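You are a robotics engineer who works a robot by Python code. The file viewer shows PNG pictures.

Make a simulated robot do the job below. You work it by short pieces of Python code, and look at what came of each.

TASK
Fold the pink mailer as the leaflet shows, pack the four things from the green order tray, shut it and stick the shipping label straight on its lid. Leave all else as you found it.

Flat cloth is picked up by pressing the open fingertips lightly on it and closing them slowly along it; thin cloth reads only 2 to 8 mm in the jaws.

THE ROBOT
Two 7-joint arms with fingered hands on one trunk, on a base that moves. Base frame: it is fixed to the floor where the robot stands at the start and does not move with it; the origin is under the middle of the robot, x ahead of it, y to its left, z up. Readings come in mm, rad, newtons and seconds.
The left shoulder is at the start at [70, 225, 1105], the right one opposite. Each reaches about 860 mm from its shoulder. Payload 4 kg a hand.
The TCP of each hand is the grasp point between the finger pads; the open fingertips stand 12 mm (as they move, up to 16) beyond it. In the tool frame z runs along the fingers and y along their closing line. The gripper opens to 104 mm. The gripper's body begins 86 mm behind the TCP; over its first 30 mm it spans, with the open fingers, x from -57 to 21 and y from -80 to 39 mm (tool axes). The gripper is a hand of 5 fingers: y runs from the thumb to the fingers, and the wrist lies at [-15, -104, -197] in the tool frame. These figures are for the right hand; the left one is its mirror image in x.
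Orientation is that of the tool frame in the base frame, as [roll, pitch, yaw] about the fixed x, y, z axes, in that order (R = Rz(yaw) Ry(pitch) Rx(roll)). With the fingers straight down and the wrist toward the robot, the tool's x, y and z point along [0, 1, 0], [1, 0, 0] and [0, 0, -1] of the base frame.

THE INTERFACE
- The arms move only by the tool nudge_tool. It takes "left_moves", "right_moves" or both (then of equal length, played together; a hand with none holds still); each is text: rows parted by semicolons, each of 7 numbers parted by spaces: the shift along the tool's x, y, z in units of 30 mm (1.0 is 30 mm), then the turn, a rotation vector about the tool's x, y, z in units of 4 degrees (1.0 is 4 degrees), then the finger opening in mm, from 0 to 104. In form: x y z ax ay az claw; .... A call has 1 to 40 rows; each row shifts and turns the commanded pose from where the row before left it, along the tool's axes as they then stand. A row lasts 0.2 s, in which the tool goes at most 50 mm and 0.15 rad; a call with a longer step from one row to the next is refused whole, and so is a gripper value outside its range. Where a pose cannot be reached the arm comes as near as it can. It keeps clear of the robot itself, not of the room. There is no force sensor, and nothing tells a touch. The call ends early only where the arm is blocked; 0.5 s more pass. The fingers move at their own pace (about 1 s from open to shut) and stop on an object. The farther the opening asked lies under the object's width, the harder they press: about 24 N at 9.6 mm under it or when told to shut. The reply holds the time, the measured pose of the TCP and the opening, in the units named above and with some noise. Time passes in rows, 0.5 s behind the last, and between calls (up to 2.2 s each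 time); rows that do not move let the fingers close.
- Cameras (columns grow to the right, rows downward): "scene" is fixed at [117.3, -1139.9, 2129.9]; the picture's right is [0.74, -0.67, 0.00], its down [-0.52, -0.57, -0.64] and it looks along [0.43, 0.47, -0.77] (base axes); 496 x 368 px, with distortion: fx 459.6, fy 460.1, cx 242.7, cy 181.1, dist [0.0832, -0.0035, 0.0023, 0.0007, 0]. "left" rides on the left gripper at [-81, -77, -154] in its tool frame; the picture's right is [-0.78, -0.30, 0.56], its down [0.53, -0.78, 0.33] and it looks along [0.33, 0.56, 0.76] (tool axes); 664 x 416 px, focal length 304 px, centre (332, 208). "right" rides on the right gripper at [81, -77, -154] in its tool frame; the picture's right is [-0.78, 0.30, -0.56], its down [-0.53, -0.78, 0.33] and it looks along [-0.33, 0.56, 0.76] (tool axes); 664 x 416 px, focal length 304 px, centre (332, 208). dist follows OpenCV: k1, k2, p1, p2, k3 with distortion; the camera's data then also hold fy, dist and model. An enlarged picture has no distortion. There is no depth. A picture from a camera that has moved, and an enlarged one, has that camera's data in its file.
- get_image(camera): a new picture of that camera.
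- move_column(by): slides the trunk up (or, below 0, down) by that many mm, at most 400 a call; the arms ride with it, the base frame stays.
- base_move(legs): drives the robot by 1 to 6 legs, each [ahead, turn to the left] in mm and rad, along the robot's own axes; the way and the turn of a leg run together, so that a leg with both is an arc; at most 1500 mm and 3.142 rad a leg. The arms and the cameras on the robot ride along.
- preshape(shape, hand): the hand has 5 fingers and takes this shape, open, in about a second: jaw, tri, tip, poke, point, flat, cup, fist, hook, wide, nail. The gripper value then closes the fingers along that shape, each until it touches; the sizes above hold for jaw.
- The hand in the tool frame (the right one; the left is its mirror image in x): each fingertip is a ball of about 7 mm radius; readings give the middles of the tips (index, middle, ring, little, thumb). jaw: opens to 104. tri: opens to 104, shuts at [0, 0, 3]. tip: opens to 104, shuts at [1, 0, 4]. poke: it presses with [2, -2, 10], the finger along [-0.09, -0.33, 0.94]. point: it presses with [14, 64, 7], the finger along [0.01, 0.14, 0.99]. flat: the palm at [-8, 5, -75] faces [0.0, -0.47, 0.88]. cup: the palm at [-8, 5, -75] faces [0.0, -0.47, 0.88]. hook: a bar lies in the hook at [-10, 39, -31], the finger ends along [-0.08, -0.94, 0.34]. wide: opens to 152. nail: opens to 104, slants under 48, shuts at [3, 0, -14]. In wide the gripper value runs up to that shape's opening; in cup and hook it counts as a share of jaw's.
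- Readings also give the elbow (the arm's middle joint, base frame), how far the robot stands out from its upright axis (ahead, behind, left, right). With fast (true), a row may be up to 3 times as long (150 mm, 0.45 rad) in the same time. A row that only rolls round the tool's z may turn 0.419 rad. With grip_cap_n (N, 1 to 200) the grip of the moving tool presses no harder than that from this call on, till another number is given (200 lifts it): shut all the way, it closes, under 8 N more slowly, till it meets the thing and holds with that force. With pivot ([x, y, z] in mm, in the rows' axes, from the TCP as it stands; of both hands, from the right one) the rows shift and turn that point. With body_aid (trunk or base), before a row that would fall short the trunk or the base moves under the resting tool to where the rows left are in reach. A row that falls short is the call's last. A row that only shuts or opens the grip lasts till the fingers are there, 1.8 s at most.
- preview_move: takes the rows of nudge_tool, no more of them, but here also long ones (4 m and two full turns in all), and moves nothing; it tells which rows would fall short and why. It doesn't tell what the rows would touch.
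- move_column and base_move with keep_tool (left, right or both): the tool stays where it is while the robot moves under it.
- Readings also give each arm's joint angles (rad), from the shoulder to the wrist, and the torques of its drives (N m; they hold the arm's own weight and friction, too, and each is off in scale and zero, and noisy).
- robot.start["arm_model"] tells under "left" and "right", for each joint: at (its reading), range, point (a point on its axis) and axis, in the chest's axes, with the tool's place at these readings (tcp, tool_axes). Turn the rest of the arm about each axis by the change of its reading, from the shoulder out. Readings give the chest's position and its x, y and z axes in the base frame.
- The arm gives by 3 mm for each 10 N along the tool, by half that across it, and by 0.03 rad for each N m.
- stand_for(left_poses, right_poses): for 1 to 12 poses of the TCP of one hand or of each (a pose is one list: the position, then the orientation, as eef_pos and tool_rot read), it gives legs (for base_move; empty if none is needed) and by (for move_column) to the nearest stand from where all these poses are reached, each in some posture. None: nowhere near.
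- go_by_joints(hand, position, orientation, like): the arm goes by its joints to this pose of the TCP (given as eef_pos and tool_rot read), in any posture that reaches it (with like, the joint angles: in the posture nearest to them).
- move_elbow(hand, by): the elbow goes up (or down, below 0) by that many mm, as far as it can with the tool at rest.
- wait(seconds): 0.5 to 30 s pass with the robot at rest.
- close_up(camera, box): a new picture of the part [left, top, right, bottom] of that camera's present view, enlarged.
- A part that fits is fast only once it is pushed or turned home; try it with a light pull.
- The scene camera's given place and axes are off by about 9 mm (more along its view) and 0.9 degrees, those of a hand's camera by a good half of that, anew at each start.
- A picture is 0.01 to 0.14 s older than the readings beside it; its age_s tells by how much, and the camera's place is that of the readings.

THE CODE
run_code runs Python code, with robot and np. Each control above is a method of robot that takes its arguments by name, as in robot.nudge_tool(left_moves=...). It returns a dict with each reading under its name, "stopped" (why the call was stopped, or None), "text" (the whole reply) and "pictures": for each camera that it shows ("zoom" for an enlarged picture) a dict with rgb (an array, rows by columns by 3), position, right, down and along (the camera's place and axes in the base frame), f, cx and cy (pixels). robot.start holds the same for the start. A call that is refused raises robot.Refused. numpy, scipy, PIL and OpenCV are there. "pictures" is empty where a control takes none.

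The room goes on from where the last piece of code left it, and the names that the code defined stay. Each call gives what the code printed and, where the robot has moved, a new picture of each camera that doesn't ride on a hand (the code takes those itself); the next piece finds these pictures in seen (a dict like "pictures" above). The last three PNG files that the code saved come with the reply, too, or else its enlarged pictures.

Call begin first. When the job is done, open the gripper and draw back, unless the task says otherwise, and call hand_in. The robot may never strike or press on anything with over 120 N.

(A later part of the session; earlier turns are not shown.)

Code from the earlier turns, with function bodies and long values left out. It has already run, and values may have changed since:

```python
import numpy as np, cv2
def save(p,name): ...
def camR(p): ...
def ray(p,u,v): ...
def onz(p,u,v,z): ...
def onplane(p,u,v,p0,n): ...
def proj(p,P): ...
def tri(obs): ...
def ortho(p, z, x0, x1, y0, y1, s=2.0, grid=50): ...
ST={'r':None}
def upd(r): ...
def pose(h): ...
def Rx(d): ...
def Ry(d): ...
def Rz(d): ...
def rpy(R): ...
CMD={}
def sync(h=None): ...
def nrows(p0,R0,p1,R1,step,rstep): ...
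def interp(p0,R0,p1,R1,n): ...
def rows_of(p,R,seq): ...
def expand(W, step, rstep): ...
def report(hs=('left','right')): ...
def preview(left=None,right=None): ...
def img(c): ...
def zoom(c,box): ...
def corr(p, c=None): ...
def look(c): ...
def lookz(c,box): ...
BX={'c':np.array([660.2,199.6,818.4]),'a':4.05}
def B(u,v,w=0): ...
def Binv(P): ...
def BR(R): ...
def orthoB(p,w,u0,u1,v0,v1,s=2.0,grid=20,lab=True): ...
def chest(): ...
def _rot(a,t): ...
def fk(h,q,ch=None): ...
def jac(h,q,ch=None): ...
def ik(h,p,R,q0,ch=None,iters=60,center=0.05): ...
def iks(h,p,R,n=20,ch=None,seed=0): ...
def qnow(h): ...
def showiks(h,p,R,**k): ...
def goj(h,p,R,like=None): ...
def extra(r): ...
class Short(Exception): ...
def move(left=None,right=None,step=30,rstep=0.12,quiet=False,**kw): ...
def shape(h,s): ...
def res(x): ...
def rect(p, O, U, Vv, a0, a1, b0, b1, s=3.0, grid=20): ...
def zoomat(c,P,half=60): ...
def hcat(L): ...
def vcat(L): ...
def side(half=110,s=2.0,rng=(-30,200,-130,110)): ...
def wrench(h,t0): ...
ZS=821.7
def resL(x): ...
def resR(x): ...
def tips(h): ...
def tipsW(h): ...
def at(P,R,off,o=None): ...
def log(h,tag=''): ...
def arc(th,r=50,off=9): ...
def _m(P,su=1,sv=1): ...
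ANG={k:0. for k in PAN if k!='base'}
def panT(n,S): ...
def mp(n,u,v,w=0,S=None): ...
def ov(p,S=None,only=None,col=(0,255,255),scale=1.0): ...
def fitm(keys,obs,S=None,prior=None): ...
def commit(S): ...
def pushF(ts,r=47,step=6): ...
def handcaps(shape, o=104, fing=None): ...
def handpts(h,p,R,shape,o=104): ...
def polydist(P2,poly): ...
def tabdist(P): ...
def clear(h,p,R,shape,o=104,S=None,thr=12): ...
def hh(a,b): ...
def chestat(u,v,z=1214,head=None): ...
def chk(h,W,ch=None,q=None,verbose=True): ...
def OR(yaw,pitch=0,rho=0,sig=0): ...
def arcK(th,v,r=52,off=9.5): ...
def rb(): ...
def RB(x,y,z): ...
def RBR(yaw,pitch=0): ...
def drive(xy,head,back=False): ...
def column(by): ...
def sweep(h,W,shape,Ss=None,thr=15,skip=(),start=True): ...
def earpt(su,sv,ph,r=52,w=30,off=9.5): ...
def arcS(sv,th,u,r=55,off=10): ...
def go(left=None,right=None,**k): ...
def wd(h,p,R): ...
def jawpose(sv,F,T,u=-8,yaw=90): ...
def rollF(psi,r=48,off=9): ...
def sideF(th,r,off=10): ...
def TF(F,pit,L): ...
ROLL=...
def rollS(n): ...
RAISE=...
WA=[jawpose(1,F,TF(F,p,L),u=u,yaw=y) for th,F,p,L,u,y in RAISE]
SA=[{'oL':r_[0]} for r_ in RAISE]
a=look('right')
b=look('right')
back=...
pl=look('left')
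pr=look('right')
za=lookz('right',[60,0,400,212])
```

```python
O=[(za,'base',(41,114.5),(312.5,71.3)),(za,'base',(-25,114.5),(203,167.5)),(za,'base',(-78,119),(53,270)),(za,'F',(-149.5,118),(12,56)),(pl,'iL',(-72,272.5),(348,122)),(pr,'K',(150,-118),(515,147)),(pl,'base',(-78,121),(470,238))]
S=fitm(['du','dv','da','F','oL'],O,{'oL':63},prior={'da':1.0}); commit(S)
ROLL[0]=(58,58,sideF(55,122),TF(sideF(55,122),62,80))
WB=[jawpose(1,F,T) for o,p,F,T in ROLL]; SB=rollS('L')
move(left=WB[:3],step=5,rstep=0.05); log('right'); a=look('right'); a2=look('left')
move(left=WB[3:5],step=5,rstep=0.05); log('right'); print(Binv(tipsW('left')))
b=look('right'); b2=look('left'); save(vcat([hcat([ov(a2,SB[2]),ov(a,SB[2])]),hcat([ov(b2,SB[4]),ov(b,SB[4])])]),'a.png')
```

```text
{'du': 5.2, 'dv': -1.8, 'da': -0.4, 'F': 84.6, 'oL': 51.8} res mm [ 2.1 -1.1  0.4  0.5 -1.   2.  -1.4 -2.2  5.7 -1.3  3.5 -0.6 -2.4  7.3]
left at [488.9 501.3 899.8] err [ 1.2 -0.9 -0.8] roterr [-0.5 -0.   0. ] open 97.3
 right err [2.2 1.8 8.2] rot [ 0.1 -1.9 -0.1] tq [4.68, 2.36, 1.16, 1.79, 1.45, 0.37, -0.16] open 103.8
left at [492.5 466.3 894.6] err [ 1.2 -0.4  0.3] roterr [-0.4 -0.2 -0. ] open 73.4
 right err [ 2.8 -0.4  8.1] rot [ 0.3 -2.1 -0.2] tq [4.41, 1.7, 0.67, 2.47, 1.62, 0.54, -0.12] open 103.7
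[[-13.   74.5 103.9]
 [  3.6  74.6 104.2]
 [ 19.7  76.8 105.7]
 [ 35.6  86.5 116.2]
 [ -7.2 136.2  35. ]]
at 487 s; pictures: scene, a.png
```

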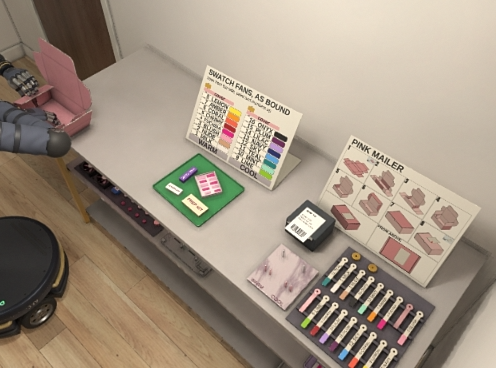

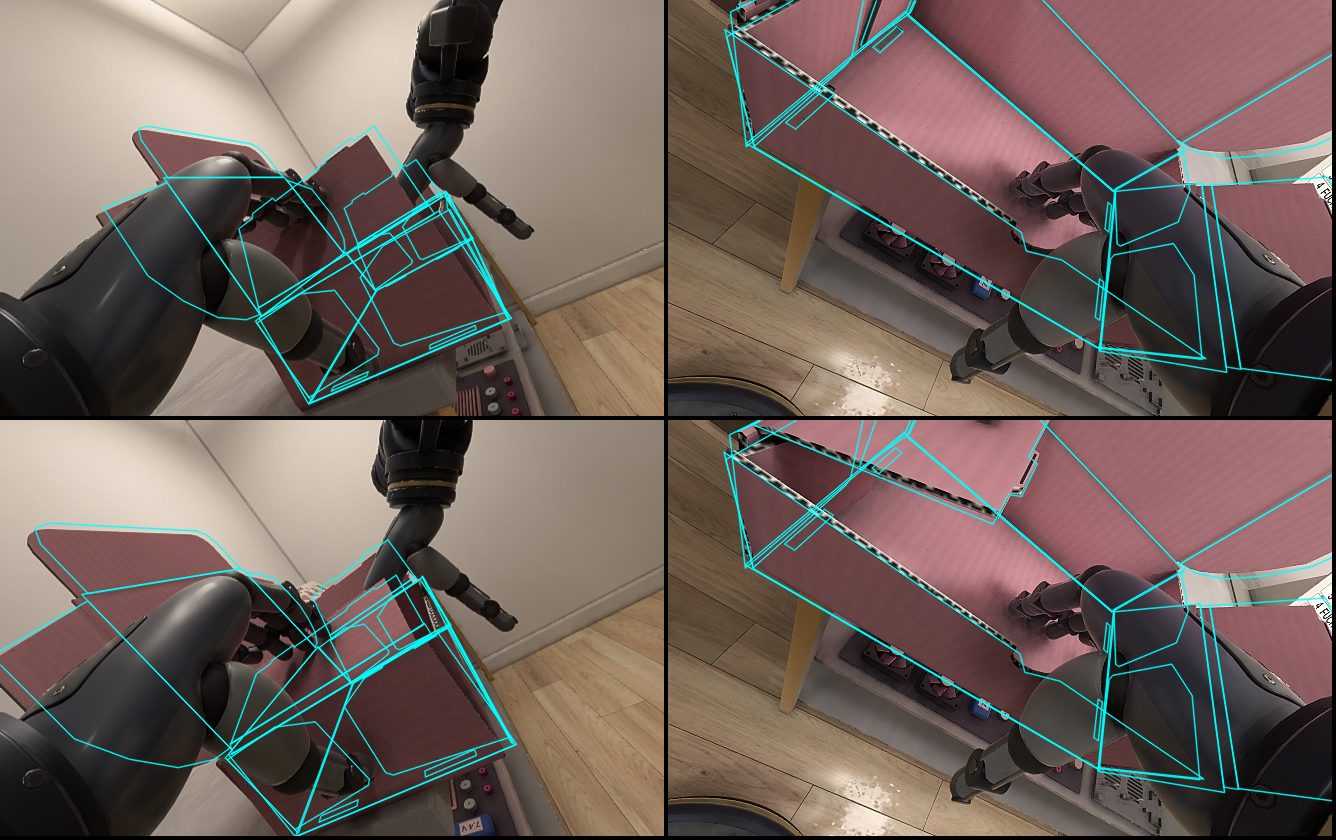

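```python
move(left=WB[5:7],step=4,rstep=0.04); log('right'); print(Binv(tipsW('left'))); a=look('right')
move(left=WB[7:9],step=4,rstep=0.04); log('right'); log('left'); print(Binv(tipsW('left')))
b=look('right'); b2=look('left'); save(vcat([hcat([a['rgb'],ov(a,SB[6])]),hcat([ov(b2,SB[8]),ov(b,SB[8])])]),'a.png')
```

```text
left at [493.  460.2 878.1] err [ 1.1 -0.1  2.5] roterr [-0.3 -0.3 -0.1] open 50.5
 right err [ 2.8 -0.8  8.3] rot [ 0.  -2.1 -0.2] tq [4.05, 0.52, 0.7, 2.63, 1.69, 0.8, -0.15] open 104.0
[[-13.   68.4  65.4]
 [  4.5  67.4  66.5]
 [ 19.8  73.1  68.3]
 [ 34.6  75.9  80. ]
 [ -7.1 129.5  40.2]]
left at [491.3 469.5 857.5] err [ 0.3 -0.5  2.4] roterr [-0.  -0.5  0.5] open 30.5
 right err [ 2.6 -0.   8.3] rot [ 0.1 -2.2 -0.2] tq [4.47, 2.13, 0.62, 2.48, 1.7, 0.56, -0.15] open 104.0
 left err [ 0.3 -0.5  2.4] rot [-0.  -0.5  0.5] tq [11.05, 0.87, 3.83, 5.6, 0.81, 0.8, 0.16] open 30.5
[[-13.7  88.3  34.1]
 [  3.3  87.6  34.9]
 [ 19.9  83.8  37.6]
 [ 35.7  89.8  49.7]
 [ -7.8 128.1  32.6]]
at 492 s; pictures: scene, a.png
```

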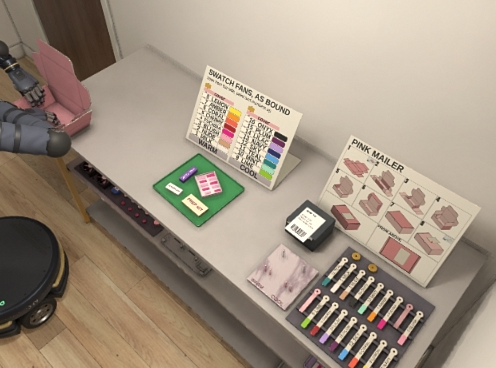

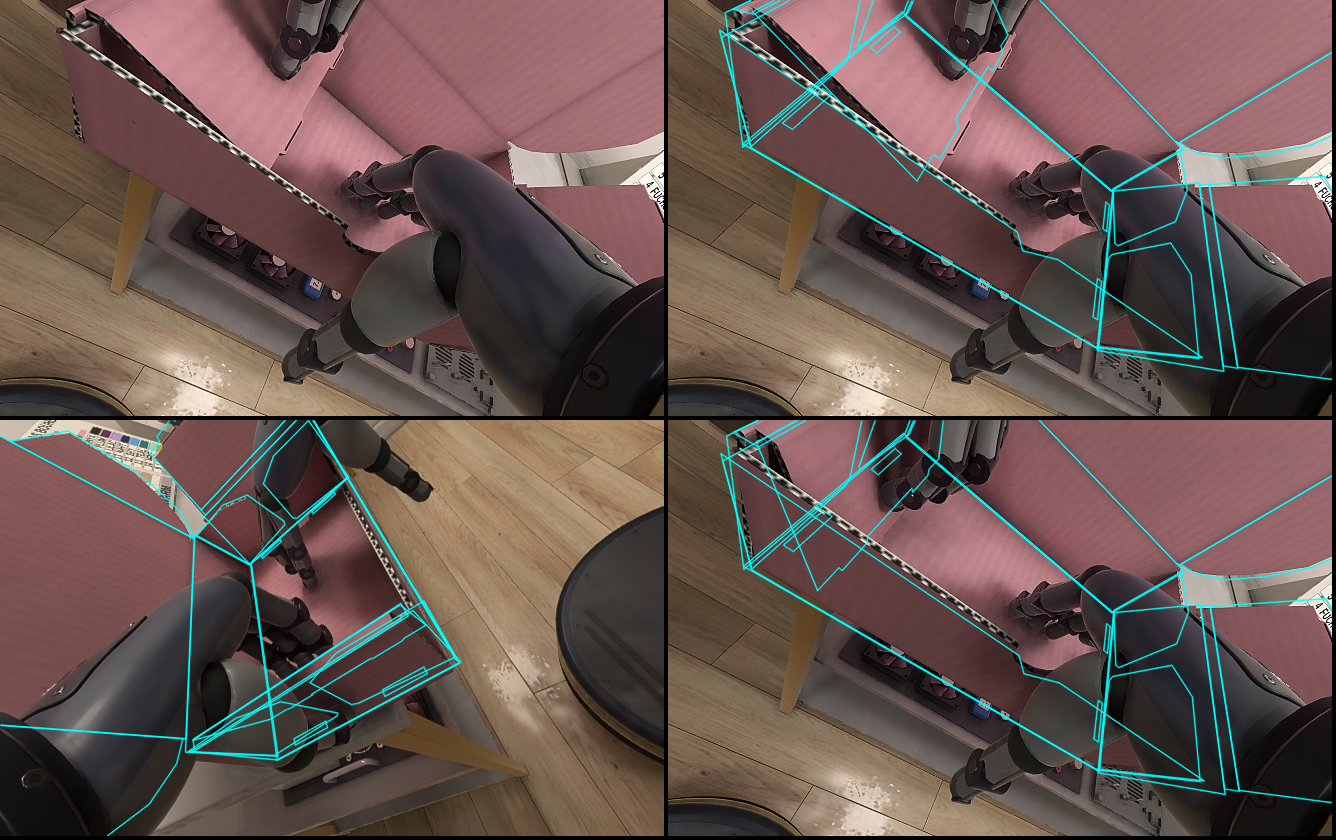

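```python
w1=jawpose(1,rollF(260),(129.5,26)); move(left=[w1],step=2,rstep=0.02); log('left'); print(Binv(tipsW('left')))
move(left=[WB[9]],step=2,rstep=0.02); log('left'); print(Binv(tipsW('left')))
a=lookz('right',[40,0,340,188])
move(left=[(None,None,5),(None,None,0),None,None]); log('left'); log('right'); print(Binv(tipsW('left')))
b=lookz('right',[40,0,340,188]); save(hcat([a['rgb'],b['rgb']]),'a.png')
```

```text
left at [491.9 474.1 855.4] err [1.3 0.3 3.9] roterr [-0.4 -0.2  0.3] open 23.7
 left err [1.3 0.3 3.9] rot [-0.4 -0.2  0.3] tq [10.2, 0.58, 3.82, 4.91, 0.46, 0.98, 0.09] open 23.7
[[-12.7  98.2  31.2]
 [  4.2  96.5  32.2]
 [ 20.7  95.7  36.6]
 [ 36.7  98.3  46.8]
 [ -5.9 128.2  30. ]]
left at [491.  474.4 855. ] err [ 0.8 -3.2  5.5] roterr [-0.4 -0.5  0.1] open 19.7
 left err [ 0.8 -3.2  5.5] rot [-0.4 -0.5  0.1] tq [8.89, 2.77, 2.72, 3.48, -0.13, -0.43, 0.0] open 19.7
[[-13.8  98.4  29.6]
 [  2.2  97.8  30.8]
 [ 19.5  97.6  34.1]
 [ 35.6  99.   44.9]
 [ -7.3 128.   31.2]]
left at [491.1 474.7 854.9] err [ 0.9 -2.9  5.4] roterr [-0.5 -0.4  0.1] open 19.5
 left err [ 0.9 -2.9  5.4] rot [-0.5 -0.4  0.1] tq [8.86, 3.46, 2.89, 3.55, -0.32, -0.25, 0.07] open 19.5
 right err [3.6 0.5 8.8] rot [ 0.3 -2.1 -0.1] tq [4.25, 2.12, 0.75, 2.58, 1.68, 0.5, -0.12] open 104.0
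[[-13.6  98.7  29.5]
 [  2.4  98.1  30.7]
 [ 19.1  99.7  33.7]
 [ 35.8  99.3  44.7]
 [ -7.2 128.3  31.1]]
at 496 s; pictures: scene, a.png
```

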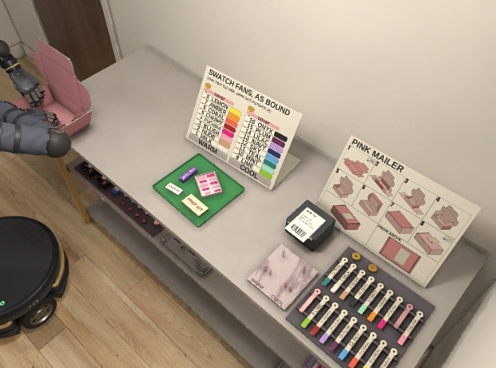

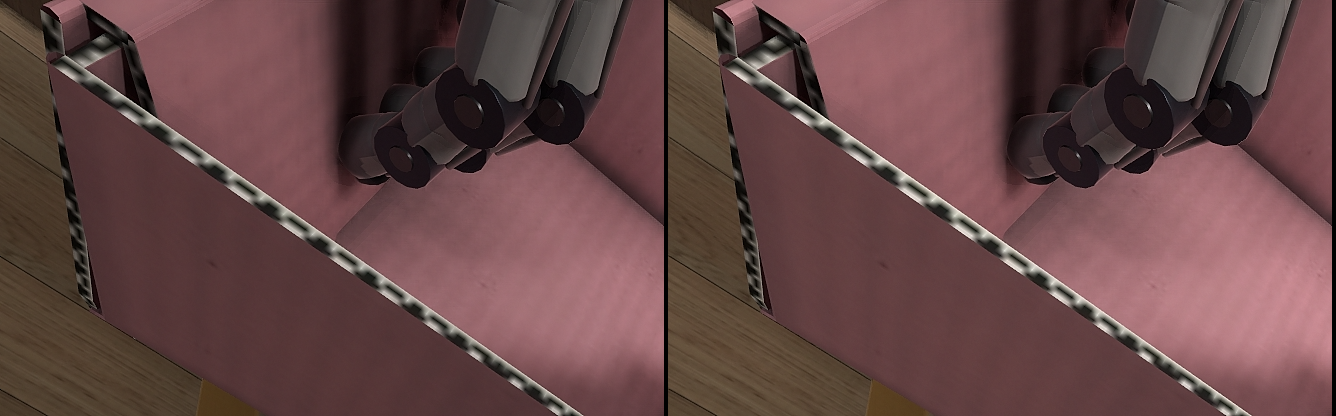

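```python
a=lookz('right',[40,0,160,75])
p,R=CMD['left']
for dz in (3,5,7):
    move(left=[(p+[0,0,dz],R,0),None,None],quiet=True); log('left',dz); print(Binv(tipsW('left'))[[0,1,4]].round(1).tolist())
b=lookz('right',[40,0,160,75]); c=lookz('right',[40,0,340,188]); save(vcat([hcat([a['rgb'],b['rgb']]),c['rgb']]),'a.png')
```

```text
3 left err [ 0.2 -1.3  1.4] rot [-0.3 -0.3  0.1] tq [10.94, 1.53, 4.24, 5.01, 0.25, 0.34, 0.07] open 17.3
[[-14.0, 102.7, 30.5], [3.1, 103.2, 30.5], [-8.3, 128.8, 30.3]]
5 left err [0.6 0.1 0.7] rot [-0.2 -0.1  0.3] tq [11.37, 1.58, 5.23, 5.66, 0.66, 0.67, 0.11] open 14.3
[[-13.2, 106.1, 30.0], [2.3, 105.0, 31.5], [-6.6, 127.7, 32.3]]
7 left err [-0.1 -0.1 -2.1] rot [0. 0. 0.] tq [13.52, -0.11, 6.07, 6.52, 0.86, 1.33, 0.16] open 8.5
[[-12.8, 108.1, 29.7], [2.8, 107.4, 29.7], [-7.7, 125.4, 30.9]]
at 500 s; pictures: scene, a.png
```

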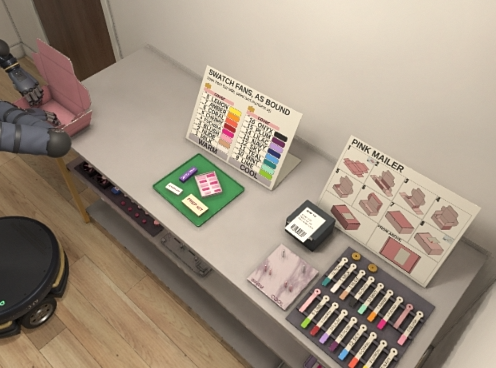

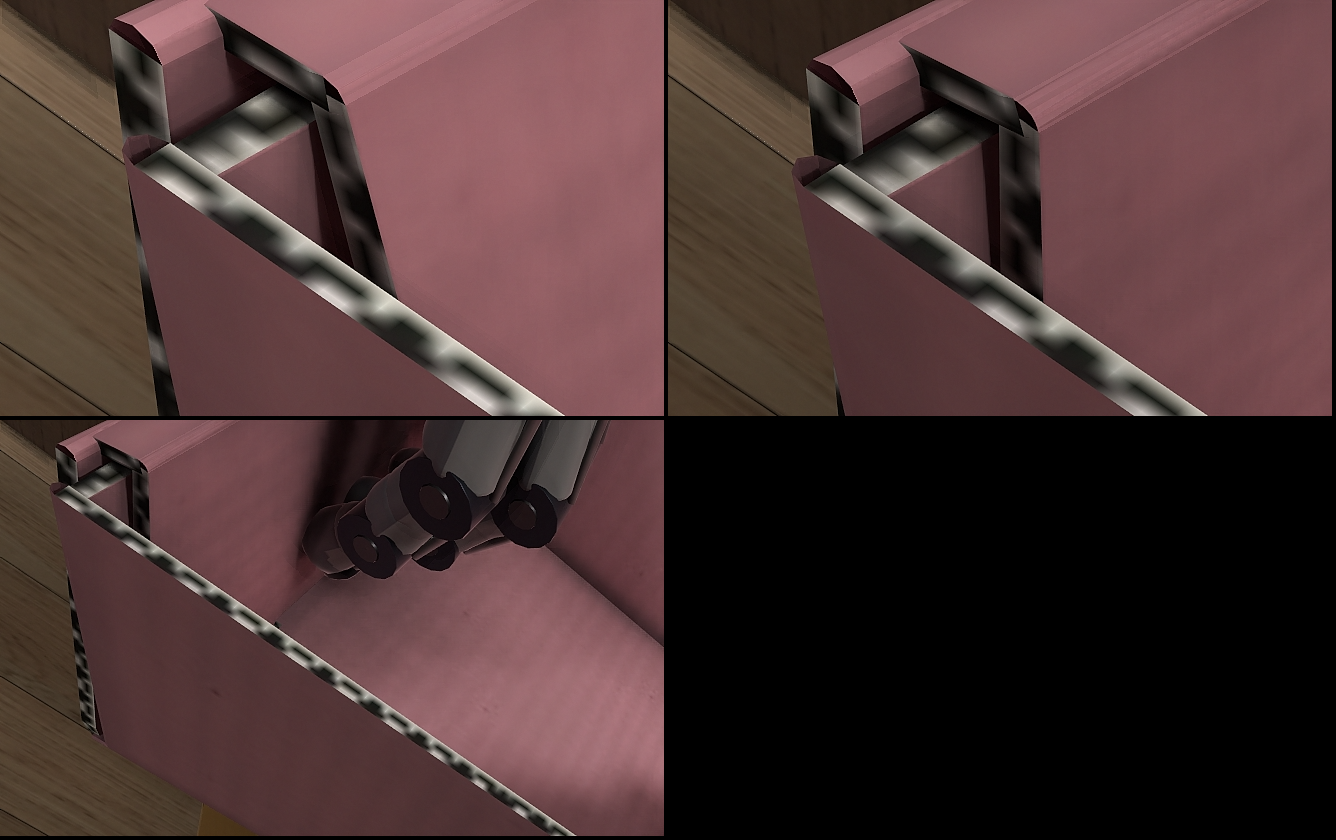

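```python
move(left=[(p+[0,0,3],R,0),None,None],quiet=True); log('left')
move(left=[(p+[0,0,4],R,14),None,(None,None,24),None,None],quiet=True); log('left'); print(Binv(tipsW('left'))[[0,1,4]].round(1).tolist())
b=lookz('right',[40,0,160,75]); c=lookz('right',[40,0,340,188]); save(hcat([b['rgb'],c['rgb']]),'a.png')
```

```text
left err [0.6 0.9 3.1] rot [-0.  -0.3  0. ] tq [11.46, -0.79, 4.46, 6.27, 0.81, 1.2, 0.18] open 8.8
 left err [ 1.4 -1.6  0.2] rot [-0.1 -0.1  0.2] tq [13.2, 1.77, 6.64, 6.69, 0.58, 0.76, 0.09] open 21.7
[[-13.0, 96.7, 27.9], [4.3, 96.5, 27.9], [-6.4, 135.6, 29.0]]
at 502 s; pictures: scene, a.png
```

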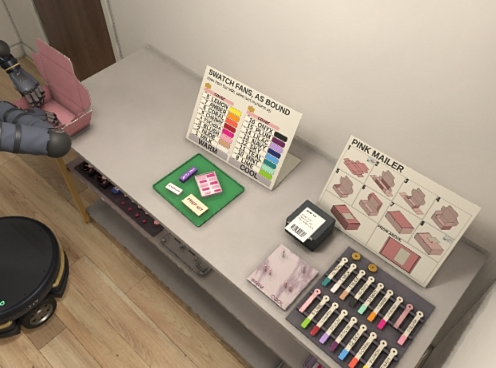

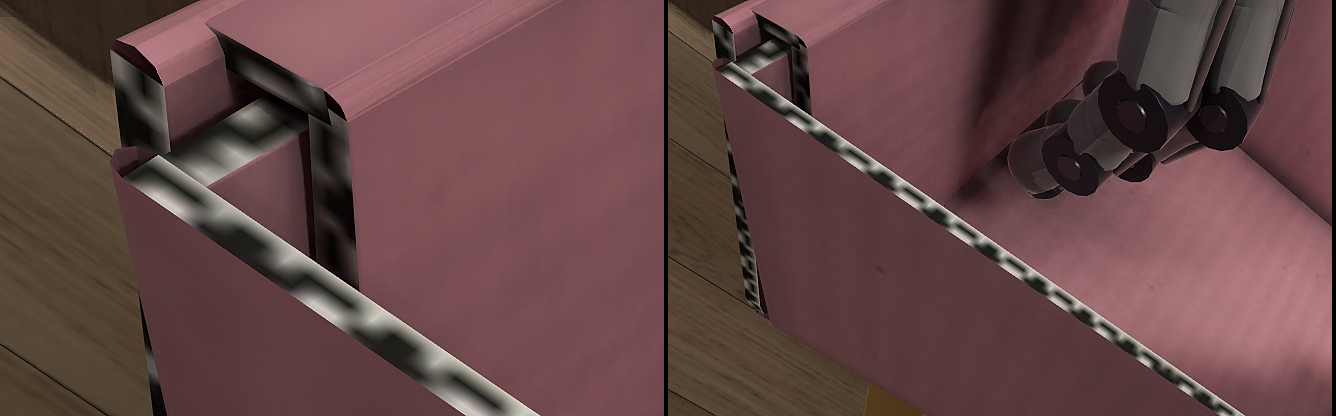

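```python
ANG.update(oL=90.,sL=90.,iL=90.,F=90.,K=89.)
move(left=[(None,None,40),(p+[0,0,90],R,40)],step=12)
go(left=[(B(-60,230,150),OR(-60,-10),60)])
go(right=[(B(-60,-22,130),OR(0),104),(B(-30,-40,140),OR(45,-5),104)],step=15)
pl=look('left'); pr=look('right'); save(hcat([ov(pl),ov(pr)]),'a.png')
za=zoomat('right',B(0,114,25),70); save(hcat([za['rgb'],ov(za)]),'b.png')
```

```text
left at [491.  475.8 939.2] err [ 0.8 -1.8 -0.3] roterr [-0.1 -0.1  0.2] open 37.4
left at [427.3 583.5 972. ] err [ 0.1 -1.1  0.3] roterr [-0.  -0.2  0.1] open 60.5
right at [484.2 320.1 962.7] err [0.1 1.1 1. ] roterr [-0.2  0.   0. ] open 104.1
at 510 s; pictures: scene, a.png, b.png
```

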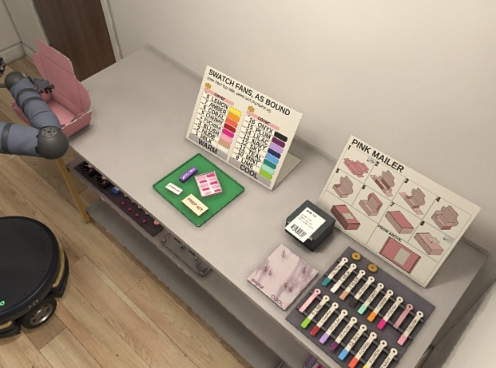

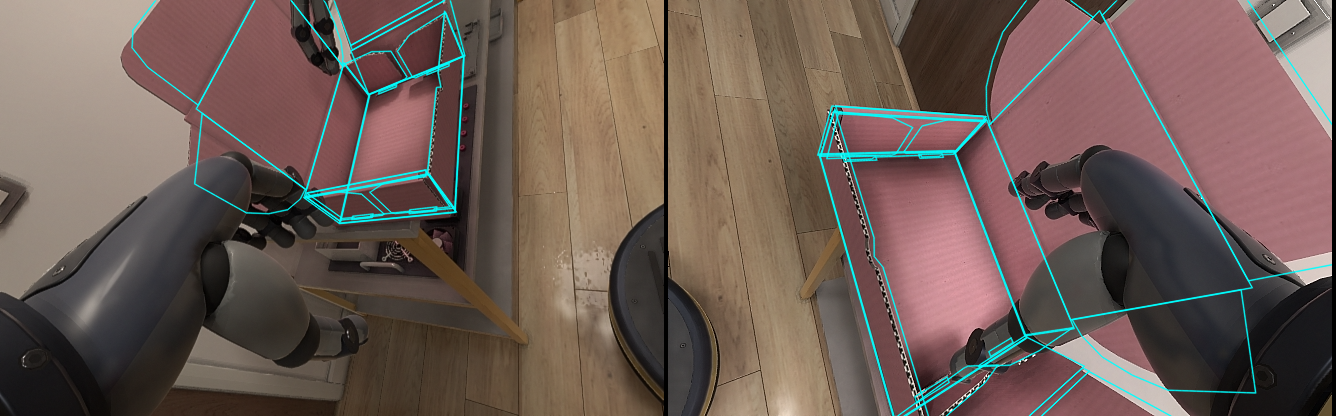

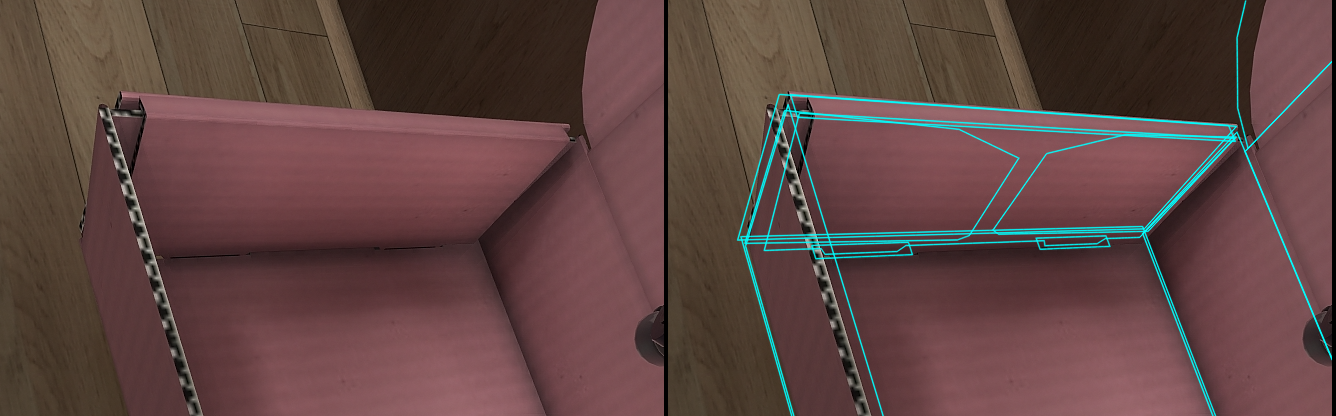

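```python
O=[(za,'base',(41,112),(414,247)),(za,'base',(-25,112),(247,254)),(za,'base',(76,112.5),(479,238)),(za,'oL',(-78,194.5),(121,95)),(za,'oL',(78,194.5),(569,126)),(za,'F',(-149.5,118),(104,107)),(za,'K',(150,118),(577,137)),(pl,'lid',(299,109.5),(189,106)),(pl,'oL',(-78,194.5),(428,176)),(pl,'base',(-78,121),(456,213)),(pl,'base',(78,121),(340,222))]
S=fitm(['du','dv','da','F','K'],O); commit(S)
ROLLR=[(63,63,sideF(54,122),TF(sideF(54,122),52,55)),(75,85,np.array([158,117.]),TF(np.array([158,117.]),56,85)),(90,111,rollF(111,46),(170,35)),(90,135,rollF(135,47),(150,33)),(90,160,rollF(160),(133,38)),(90,180,rollF(180),(129.5,40)),(90,205,rollF(205),(129.5,38)),(90,230,rollF(230),(129.5,34)),(90,245,rollF(245),(129.5,32)),(90,258,np.array([95,32.]),(129.5,32)),(90,270,np.array([105,33.]),(129.5,33))]
WB=[jawpose(-1,F,T) for o,p_,F,T in ROLLR]; SB=[{'oR':o,'sR':(p_-o)/2,'iR':(p_-o)/2} for o,p_,F,T in ROLLR]
pre=[(B(-60,-130,190),OR(55,-10),50),(B(-50,-270,150),OR(75,-30),40),jawpose(-1,sideF(45,150),TF(sideF(45,150),48,55),u=-20,yaw=85)]
sweep('right',pre+WB,'jaw',[{}]*3+SB,thr=12); chk('right',pre+WB); print(preview(right=pre+WB))
HL=(B(-60,22,2),OR(0),104); print([hh((HL[0],HL[1],'jaw',104),(w[0],w[1],'jaw',w[2])) for w in WB]); print(preview(left=[(B(-60,22,130),OR(0)),HL]))
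```

```text
{'du': -0.1, 'dv': -0.4, 'da': -0.5, 'F': 86.5, 'K': 87.1} res mm [-1.8  0.8 -0.3  0.3  0.9  3.2 -2.2 -0.4  0.6  0.9  0.1 -1.3 -0.4 -0.9  3.5  4.6 -0.8 -1.4 -1.4 -1.1 -2.7  0.5]
0 
1 
2 
3 
4 iR/f1_2:4 iR/f0_2:4 iR/f2_2:7 iR/f1_1:9 iR/f0_1:10 iR/f2_1:12
5 iR/f1_2:-1 iR/f0_2:0 iR/f2_2:3 iR/f1_1:7 iR/f0_1:8 iR/f2_1:10
6 iR/f1_2:-1 iR/f0_2:-0 iR/f2_2:3 iR/f1_1:7 iR/f0_1:7 iR/f2_1:10
7 iR/f1_2:-1 iR/f0_2:-0 iR/f2_2:2 oR/th2:3 iR/f1_1:6 iR/f0_1:7 iR/f2_1:9 eFR/th2:11
8 iR/f1_2:-1 oR/th2:-0 iR/f0_2:-0 iR/f2_2:2 iR/f1_1:6 iR/f0_1:6 eFR/th2:8 iR/f2_1:8 oR/th1:9
9 iR/f1_2:-1 oR/th2:-0 iR/f0_2:-0 iR/f2_2:2 iR/f1_1:5 iR/f0_1:6 eFR/th2:8 iR/f2_1:8 oR/th1:8
10 iR/f1_2:-1 oR/th2:-1 iR/f0_2:-0 iR/f2_2:2 iR/f1_1:5 iR/f0_1:5 oR/th1:7 iR/f2_1:7 eFR/th2:7
11 oR/th2:-1 iR/f1_2:-0 iR/f0_2:0 iR/f2_2:1 iR/f1_1:5 iR/f0_1:5 oR/th0:6 sR/th0:6 iR/f2_1:6
12 oR/th2:-1 iR/f1_2:1 iR/f0_2:1 iR/f2_2:2 iR/f3_2:5 iR/f1_1:6 iR/f0_1:6 iR/f2_1:6 oR/th0:7
13 oR/th2:-1 eFR/f0_2:0 iR/f2_2:0 iR/f1_2:0 iR/f3_2:0 iR/f0_2:0 eFR/f0_1:4 iR/f2_1:4 iR/f1_1:4
   [1.3, 1.4, -1.3, 2.38, 1.5, -0.78, 0.06] e 0.0 m 0.13 elbowB [-311. -501.  357.]
   [1.13, 1.6, -1.46, 1.81, 2.8, -0.98, -1.71] e 0.0 m 0.06 elbowB [-373. -511.  370.]
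   [0.16, 0.83, -0.05, 1.34, 2.31, -1.59, -1.6] e 0.0 m 0.41 elbowB [-330. -423.  155.]
   [0.28, 0.73, -0.13, 1.25, 2.29, -1.67, -1.62] e 0.0 m 0.34 elbowB [-299. -397.  140.]
   [0.25, 0.65, -0.09, 1.32, 2.28, -1.62, -1.57] e 0.0 m 0.38 elbowB [-302. -378.  122.]
   [0.24, 0.57, -0.09, 1.39, 2.22, -1.56, -1.53] e 0.0 m 0.44 elbowB [-303. -356.  106.]
   [0.23, 0.55, -0.11, 1.43, 2.18, -1.52, -1.52] e 0.0 m 0.49 elbowB [-304. -349.  102.]
   [0.25, 0.58, -0.18, 1.53, 2.08, -1.43, -1.45] e 0.0 m 0.58 elbowB [-301. -358.  108.]
   [0.3, 0.67, -0.29, 1.63, 1.97, -1.33, -1.34] e 0.0 m 0.67 elbowB [-292. -380.  128.]
   [0.42, 0.79, -0.49, 1.73, 1.82, -1.24, -1.18] e 0.0 m 0.77 elbowB [-272. -404.  160.]
   [0.59, 0.86, -0.72, 1.78, 1.69, -1.19, -1.02] e 0.0 m 0.73 elbowB [-249. -418.  192.]
   [0.72, 0.89, -0.9, 1.81, 1.62, -1.17, -0.91] e 0.0 m 0.70 elbowB [-231. -423.  215.]
   [0.81, 0.91, -1.0, 1.82, 1.6, -1.16, -0.87] e 0.0 m 0.69 elbowB [-222. -426.  230.]
   [0.83, 0.93, -1.04, 1.82, 1.63, -1.14, -0.88] e 0.0 m 0.69 elbowB [-223. -431.  238.]
every row is in reach
right fingertips at the last pose, as now bent (base frame): [[502.0, 303.0, 856.0], [519.0, 304.0, 855.0], [536.0, 307.0, 859.0], [551.0, 305.0, 878.0], [519.0, 186.0, 857.0]]
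['cam-f0_2:169', 'cam-f0_2:133', 'cam-f0_2:108', 'palm-f0_2:91', 'palm-f0_2:70', 'palm-f0_2:60', 'palm-f0_2:60', 'palm-f0_0:63', 'palm-f0_0:65', 'palm-f0_0:69', 'palm-palm:75']
every row is in reach
left fingertips at the last pose, as now bent (base frame): [[486.0, 374.0, 819.0], [485.0, 391.0, 819.0], [484.0, 407.0, 823.0], [485.0, 423.0, 835.0], [411.0, 373.0, 820.0]]
at 510 s; pictures: scene
```

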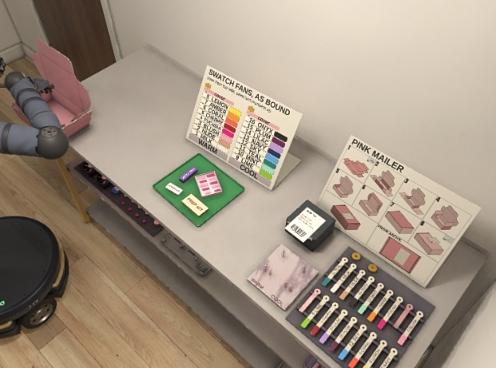

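```python
go(right=pre,step=20); print(qnow('right'),Binv(ST['r']['right_elbow']))
go(left=[(B(-60,120,150),OR(-25,-3),104),(B(-60,22,130),OR(0),104),(B(-60,22,20),OR(0),104)],step=18,quiet=True); move(left=[HL],step=4)
print(preview(right=WB))
move(right=WB[:1],step=6)
pl=look('left'); pr=look('right'); save(hcat([ov(pl),ov(pr)]),'a.png')
```

```text
right at [513.5 104.  900.9] err [ 0.5 -1.9 -0.4] roterr [-0.1  0.1  0. ] open 41.7
[ 0.3  1.1 -0.6  1.3  2.7 -1.4 -1.8] [-319.7 -472.6  228.6]
left at [450.1 375.9 831. ] err [ 2.  -1.9  7.3] roterr [ 0.2 -2.2  0.3] open 101.4
every row is in reach
right fingertips at the last pose, as now bent (base frame): [[505.0, 271.0, 855.0], [522.0, 273.0, 855.0], [537.0, 275.0, 859.0], [553.0, 278.0, 871.0], [516.0, 216.0, 856.0]]
right at [522.3 142.1 895.6] err [0.3 0.6 1.9] roterr [-0.  -0.3  0.1] open 41.7
at 525 s; pictures: scene, a.png
```

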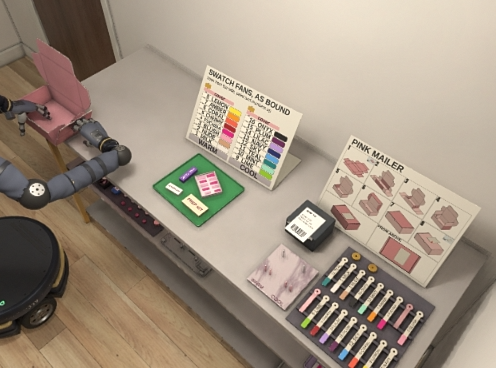

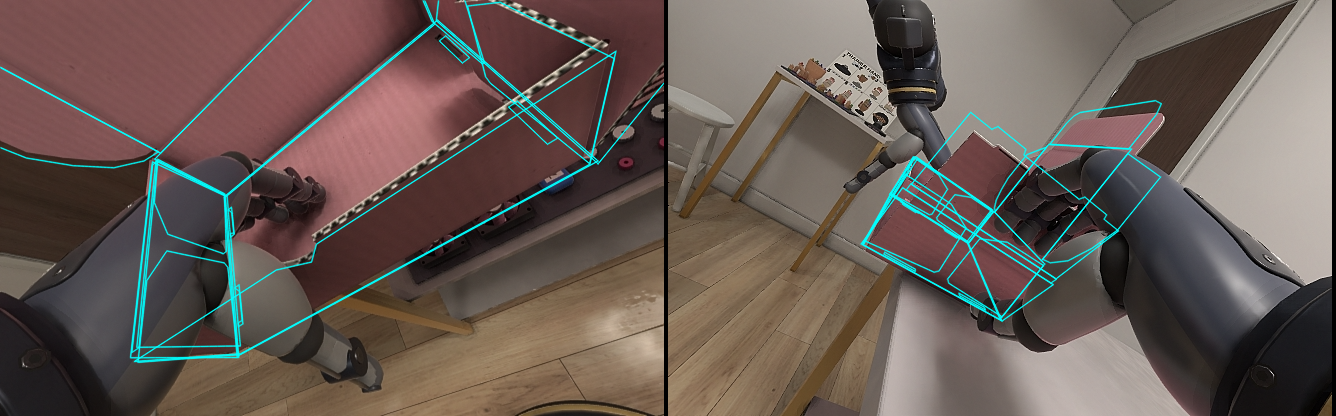

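```python
move(right=WB[1:5],step=5,rstep=0.05); log('left'); print(Binv(tipsW('right'))[[0,1,4]].round(1).tolist()); a=look('left')
move(right=WB[5:9],step=4,rstep=0.04); log('right'); print(Binv(tipsW('right'))[[0,1,4]].round(1).tolist()); b=look('left')
save(vcat([hcat([a['rgb'],ov(a,SB[4])]),hcat([b['rgb'],ov(b,SB[8])])]),'a.png')
```

```text
right at [513.3 254.5 895.1] err [ 1.7 -0.4  0.8] roterr [ 0.2 -0.4  0.1] open 74.3
 left err [ 0.  -2.8  8.1] rot [ 0.3 -2.5  0.3] tq [7.69, 0.59, 2.05, 1.82, 1.07, 0.68, 0.02] open 103.1
[[-13.6, -73.5, 104.2], [5.0, -74.7, 103.6], [-6.3, -136.6, 36.4]]
right at [513.1 252.4 860.9] err [ 1.4 -0.9  2.9] roterr [-0.1 -0.1 -0.2] open 32.4
 right err [ 1.4 -0.9  2.9] rot [-0.1 -0.1 -0.2] tq [8.45, 5.16, 4.4, 2.79, 0.47, 0.96, -0.14] open 32.4
[[-12.9, -87.9, 37.9], [4.0, -85.3, 36.8], [-8.3, -126.5, 36.5]]
at 536 s; pictures: scene, a.png
```

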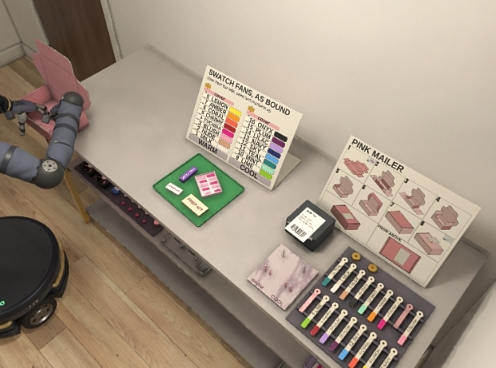

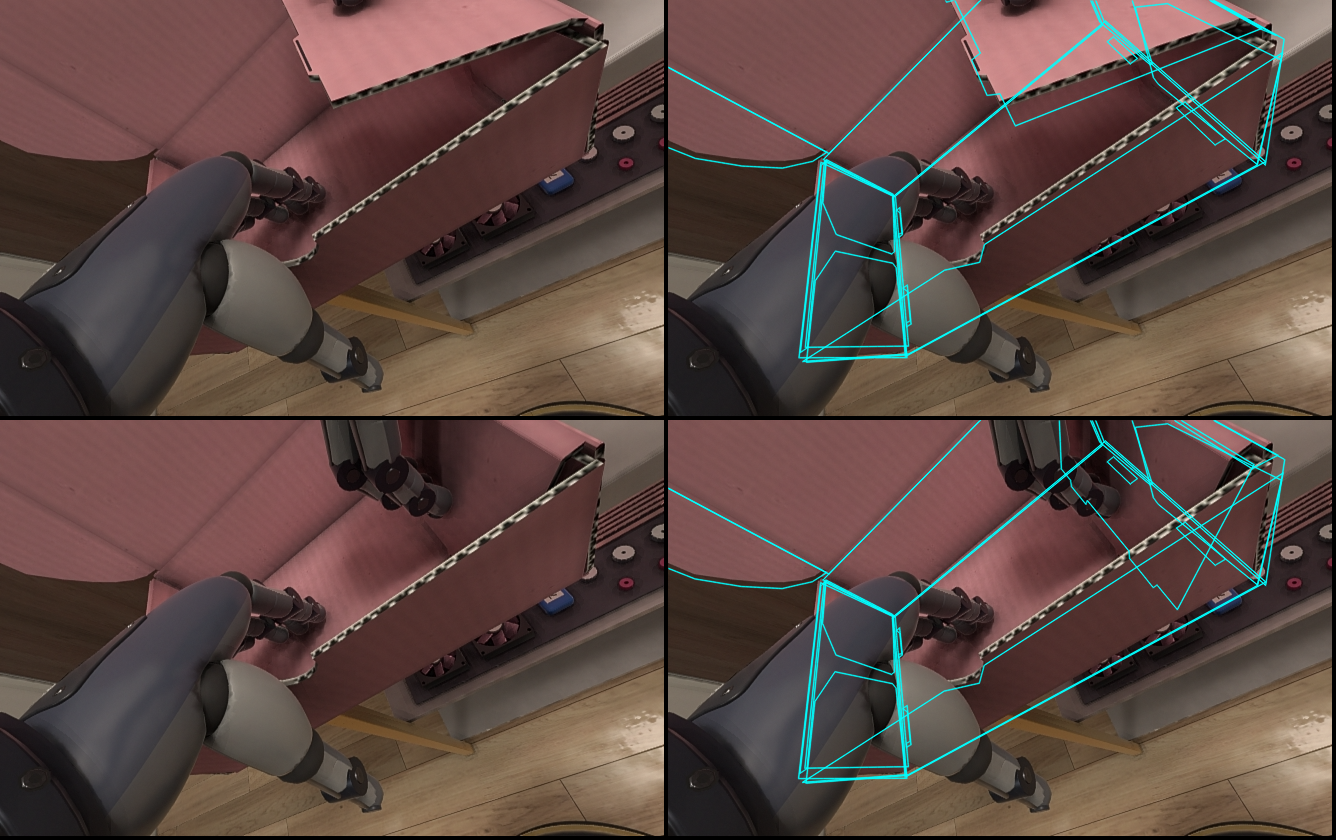

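```python
sh=Rz(BX['a'])@np.array([0,1.5,0])
move(right=[(WB[9][0]+sh,WB[9][1],WB[9][2])],step=2,rstep=0.02,grip_cap_n=200); log('right')
p,R=WB[10][0]+sh,WB[10][1]
move(right=[(p,R,12),(p+[0,0,1],R,8),None],step=2,rstep=0.02,quiet=True); log('right'); print(Binv(tipsW('right'))[[0,1,4]].round(1).tolist())
for dz in (2,4,6,8):
    r=move(right=[(p+[0,0,dz],R,0),None,None],quiet=True); log('right',dz); print(Binv(tipsW('right'))[[0,1,4]].round(1).tolist())
    if r['right_opening']<10.5: break
b=lookz('left',[520,0,640,75]); c=lookz('left',[340,0,640,188]); save(hcat([b['rgb'],c['rgb']]),'a.png')
```

```text
right at [514.2 249.1 858.1] err [ 2.2 -1.3  1.4] roterr [-0.2 -0.1 -0. ] open 24.0
 right err [ 2.2 -1.3  1.4] rot [-0.2 -0.1 -0. ] tq [8.45, 4.48, 5.03, 3.23, 0.51, 1.19, -0.11] open 24.0
 right err [1.6 2.1 0.9] rot [ 0.1 -0.1 -0.1] tq [9.63, 7.56, 5.55, 2.2, 0.25, 0.18, -0.13] open 20.0
[[-13.4, -97.8, 33.5], [4.6, -95.3, 35.2], [-7.9, -127.0, 36.0]]
2 right err [ 2.   0.9 -0.1] rot [ 0.1 -0.1 -0.1] tq [9.9, 9.05, 6.0, 2.95, 0.29, 0.21, -0.03] open 17.8
[[-12.9, -99.6, 35.5], [4.3, -99.0, 34.6], [-7.0, -127.4, 36.6]]
4 right err [ 1.3 -0.1 -1.2] rot [-0.1 -0.1 -0.1] tq [11.16, 5.22, 6.94, 4.84, 1.48, 0.93, 0.14] open 13.5
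[[-12.3, -102.9, 35.4], [3.8, -102.0, 37.2], [-7.4, -126.6, 37.0]]
6 right err [ 1.2 -0.2 -1.1] rot [-0.3 -0.1 -0.2] tq [11.0, 3.73, 6.89, 4.99, 1.57, 1.08, 0.15] open 10.5
[[-14.5, -105.4, 37.0], [5.0, -104.7, 39.6], [-6.7, -125.2, 39.0]]
8 right err [ 0.9 -0.8 -1.5] rot [-0.4 -0.1  0.1] tq [11.65, 3.64, 7.1, 4.61, 1.66, 1.16, 0.16] open 8.8
[[-15.0, -106.0, 38.6], [4.0, -105.6, 40.5], [-7.0, -124.9, 40.6]]
at 543 s; pictures: scene, a.png
```

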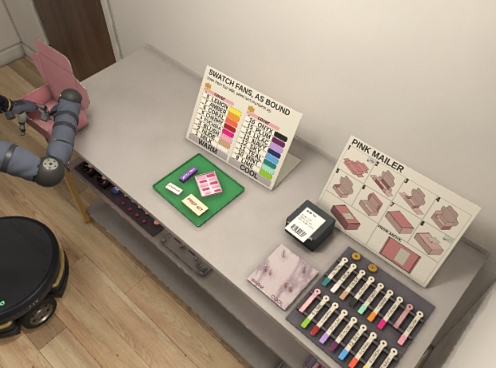

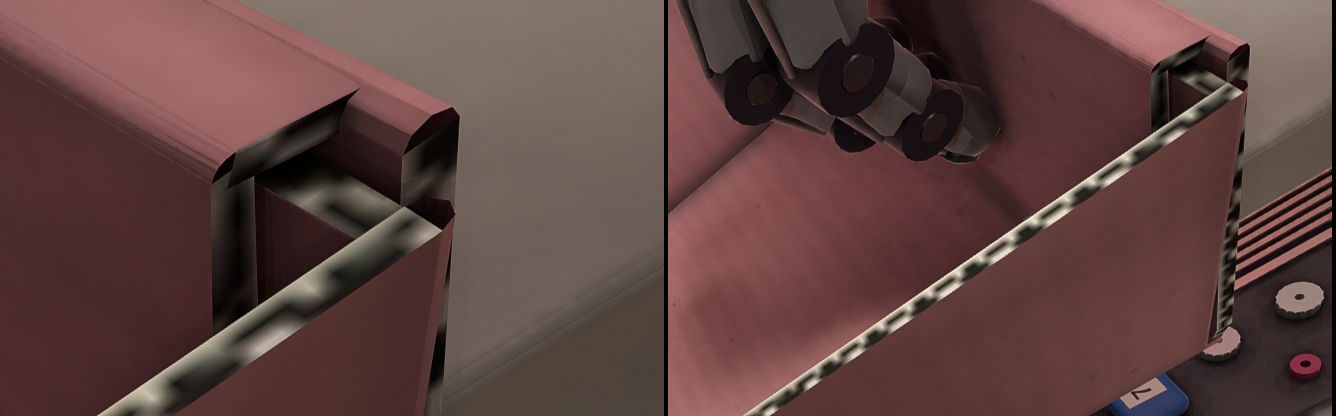

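```python
move(right=[(p+[0,0,5],R,0),(p+[0,0,3],R,0),None,None],quiet=True); log('right')
move(right=[(p+[0,0,4],R,14),None,(None,None,26),None,None],quiet=True); log('right')
b=lookz('left',[520,0,640,75]); c=lookz('left',[340,0,640,188]); save(hcat([b['rgb'],c['rgb']]),'a.png')
ANG.update(oR=90.,sR=90.,iR=90.)
move(right=[(None,None,40),(p+[0,0,85],R,40)],step=12)
go(right=[(B(-60,-250,160),OR(60,-10),60)])
go(left=[(B(-60,22,130),OR(0),104),(B(-30,40,140),OR(-45,-5),104)],step=15)
pl=look('left'); pr=look('right'); save(hcat([ov(pl),ov(pr)]),'b.png')
za=zoomat('left',B(0,-114,25),70); save(hcat([za['rgb'],ov(za)]),'c.png')
```

```text
right err [ 1.3 -1.1 -0.7] rot [-0.3 -0.1 -0. ] tq [10.41, 3.17, 6.6, 4.61, 1.5, 1.44, 0.1] open 8.7
 right err [ 0.1 -0.6 -0.5] rot [-0.1 -0.1 -0. ] tq [9.4, 7.48, 5.63, 2.89, 0.51, 0.57, -0.09] open 26.5
right at [512.8 245.3 943.6] err [ 0.3 -0.1  0.9] roterr [-0.1 -0.1 -0. ] open 39.5
right at [475.7 107.5 983.7] err [2.7 0.5 2. ] roterr [-0.  -0.1  0.1] open 59.0
left at [476.6 397.2 961.2] err [ 0.3 -1.3 -0.5] roterr [-0.2 -0.3  0.3] open 103.4
at 554 s; pictures: scene, a.png, b.png, c.png
```

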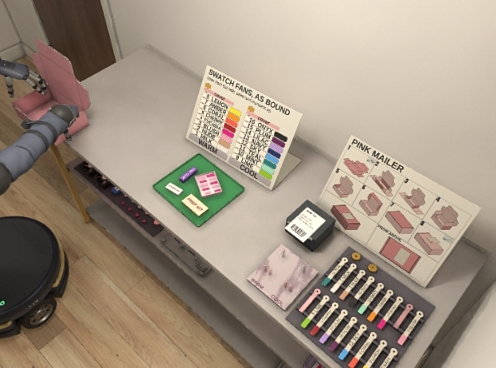

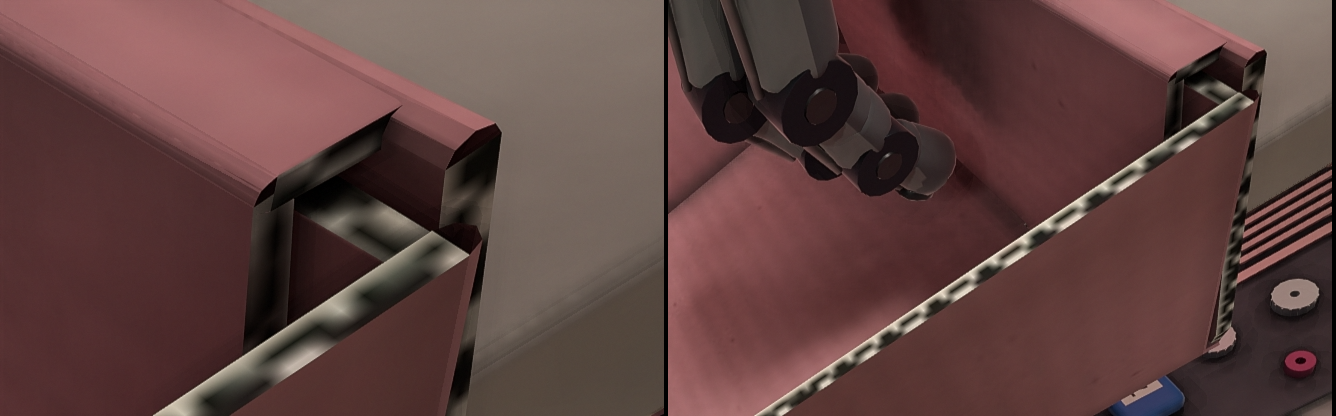

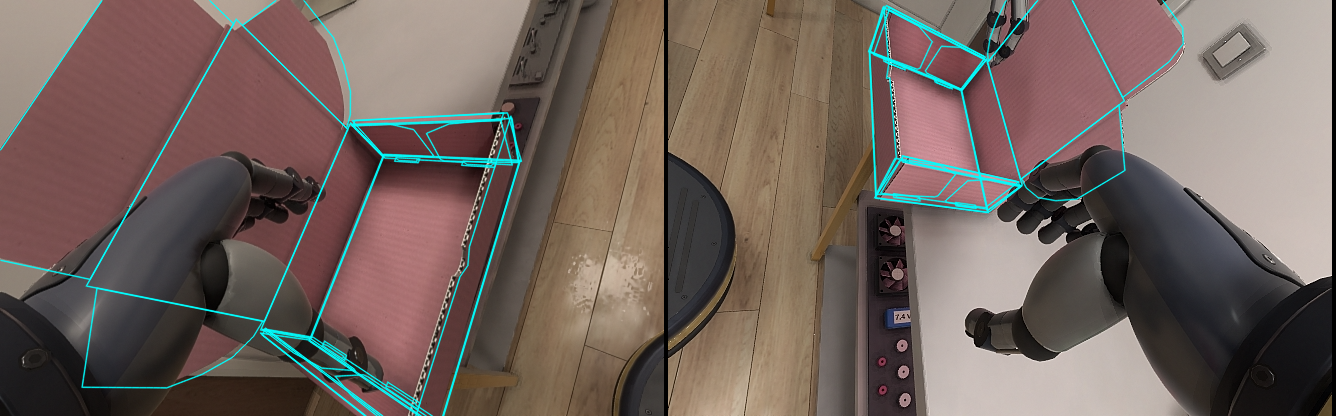

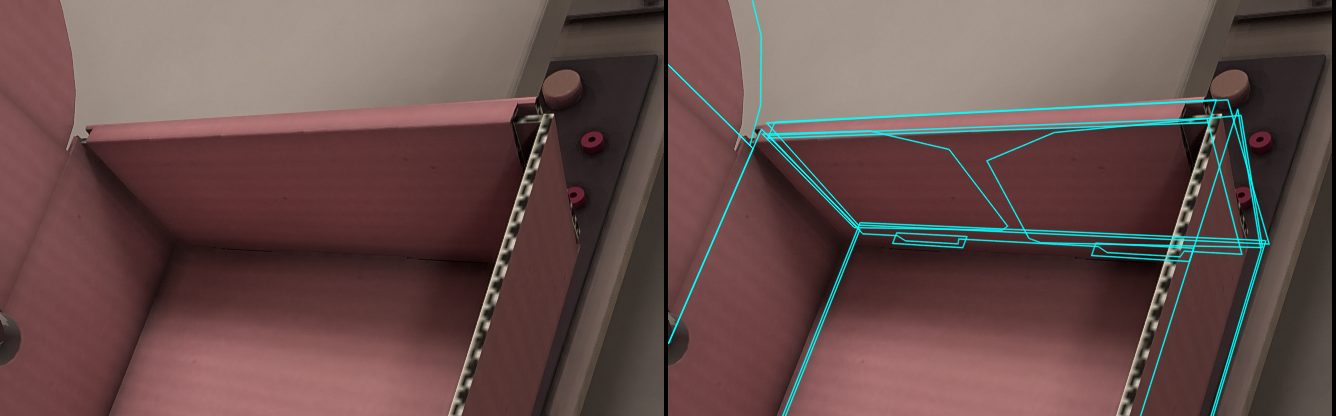

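```python
O=[(za,'base',(41,-112),(248,250)),(za,'base',(-25,-112),(410,258)),(za,'base',(76,-112.5),(174,243)),(za,'oR',(-78,-194.5),(540,99)),(za,'oR',(78,-194.5),(88,129)),(za,'F',(-149.5,-118),(547,116)),(za,'K',(150,-118),(79,139)),(pr,'base',(-78,-121),(208,195)),(pr,'base',(78,-121),(322,212)),(pr,'lid',(299,-109.5),(459,106))]
S=fitm(['du','dv','da','F','K','oR'],O); commit(S); ANG['oR']=89.
GL=lambda w,o=40:(B(0,118,w),OR(-90),o); GR=lambda w,o=40:(B(0,-118,w),OR(90),o)
go(left=[(B(-20,118,130),OR(-70),60),GL(110)],right=[(B(-30,-150,140),OR(75),50),GR(110)],step=20)
old=dict(BX); BX['c']=np.array([590,170,ZS]); BX['a']=4.05; tl,tr=GL(58,0),GR(58,0); BX.update(old)
print(preview(left=[GL(52),tl],right=[GR(52),tr]))
print(clear('left',*GL(52)[:2],'jaw',40),'|',clear('right',*GR(52)[:2],'jaw',40))
```

```text
{'du': 3.6, 'dv': 2.2, 'da': 0.1, 'F': 87.3, 'K': 84.8, 'oR': 89.3} res mm [ 0.1 -0.3  0.3  0.7  1.6  0.3  0.7  1.5  0.6 -1.2  0.   0.2 -0.5 -1.7  2.1  1.5  0.2 -1.5  2.5 -3.1]
left at [504.1 481.3 932. ] err [ 1.9 -0.1  0.3] roterr [-0.2 -0.1  0.3] open 38.4
right at [525.1 245.2 931.3] err [ 0.9 -1.2 -0.4] roterr [-0.1  0.1  0. ] open 38.0
every row is in reach
left fingertips at the last pose, as now bent (base frame): [[579.0, 259.0, 875.0], [596.0, 261.0, 875.0], [612.0, 261.0, 879.0], [628.0, 260.0, 891.0], [581.0, 314.0, 876.0]]
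right fingertips at the last pose, as now bent (base frame): [[591.0, 78.0, 876.0], [608.0, 80.0, 876.0], [625.0, 82.0, 879.0], [639.0, 85.0, 892.0], [601.0, 25.0, 878.0]]
 |
at 557 s; pictures: scene
```

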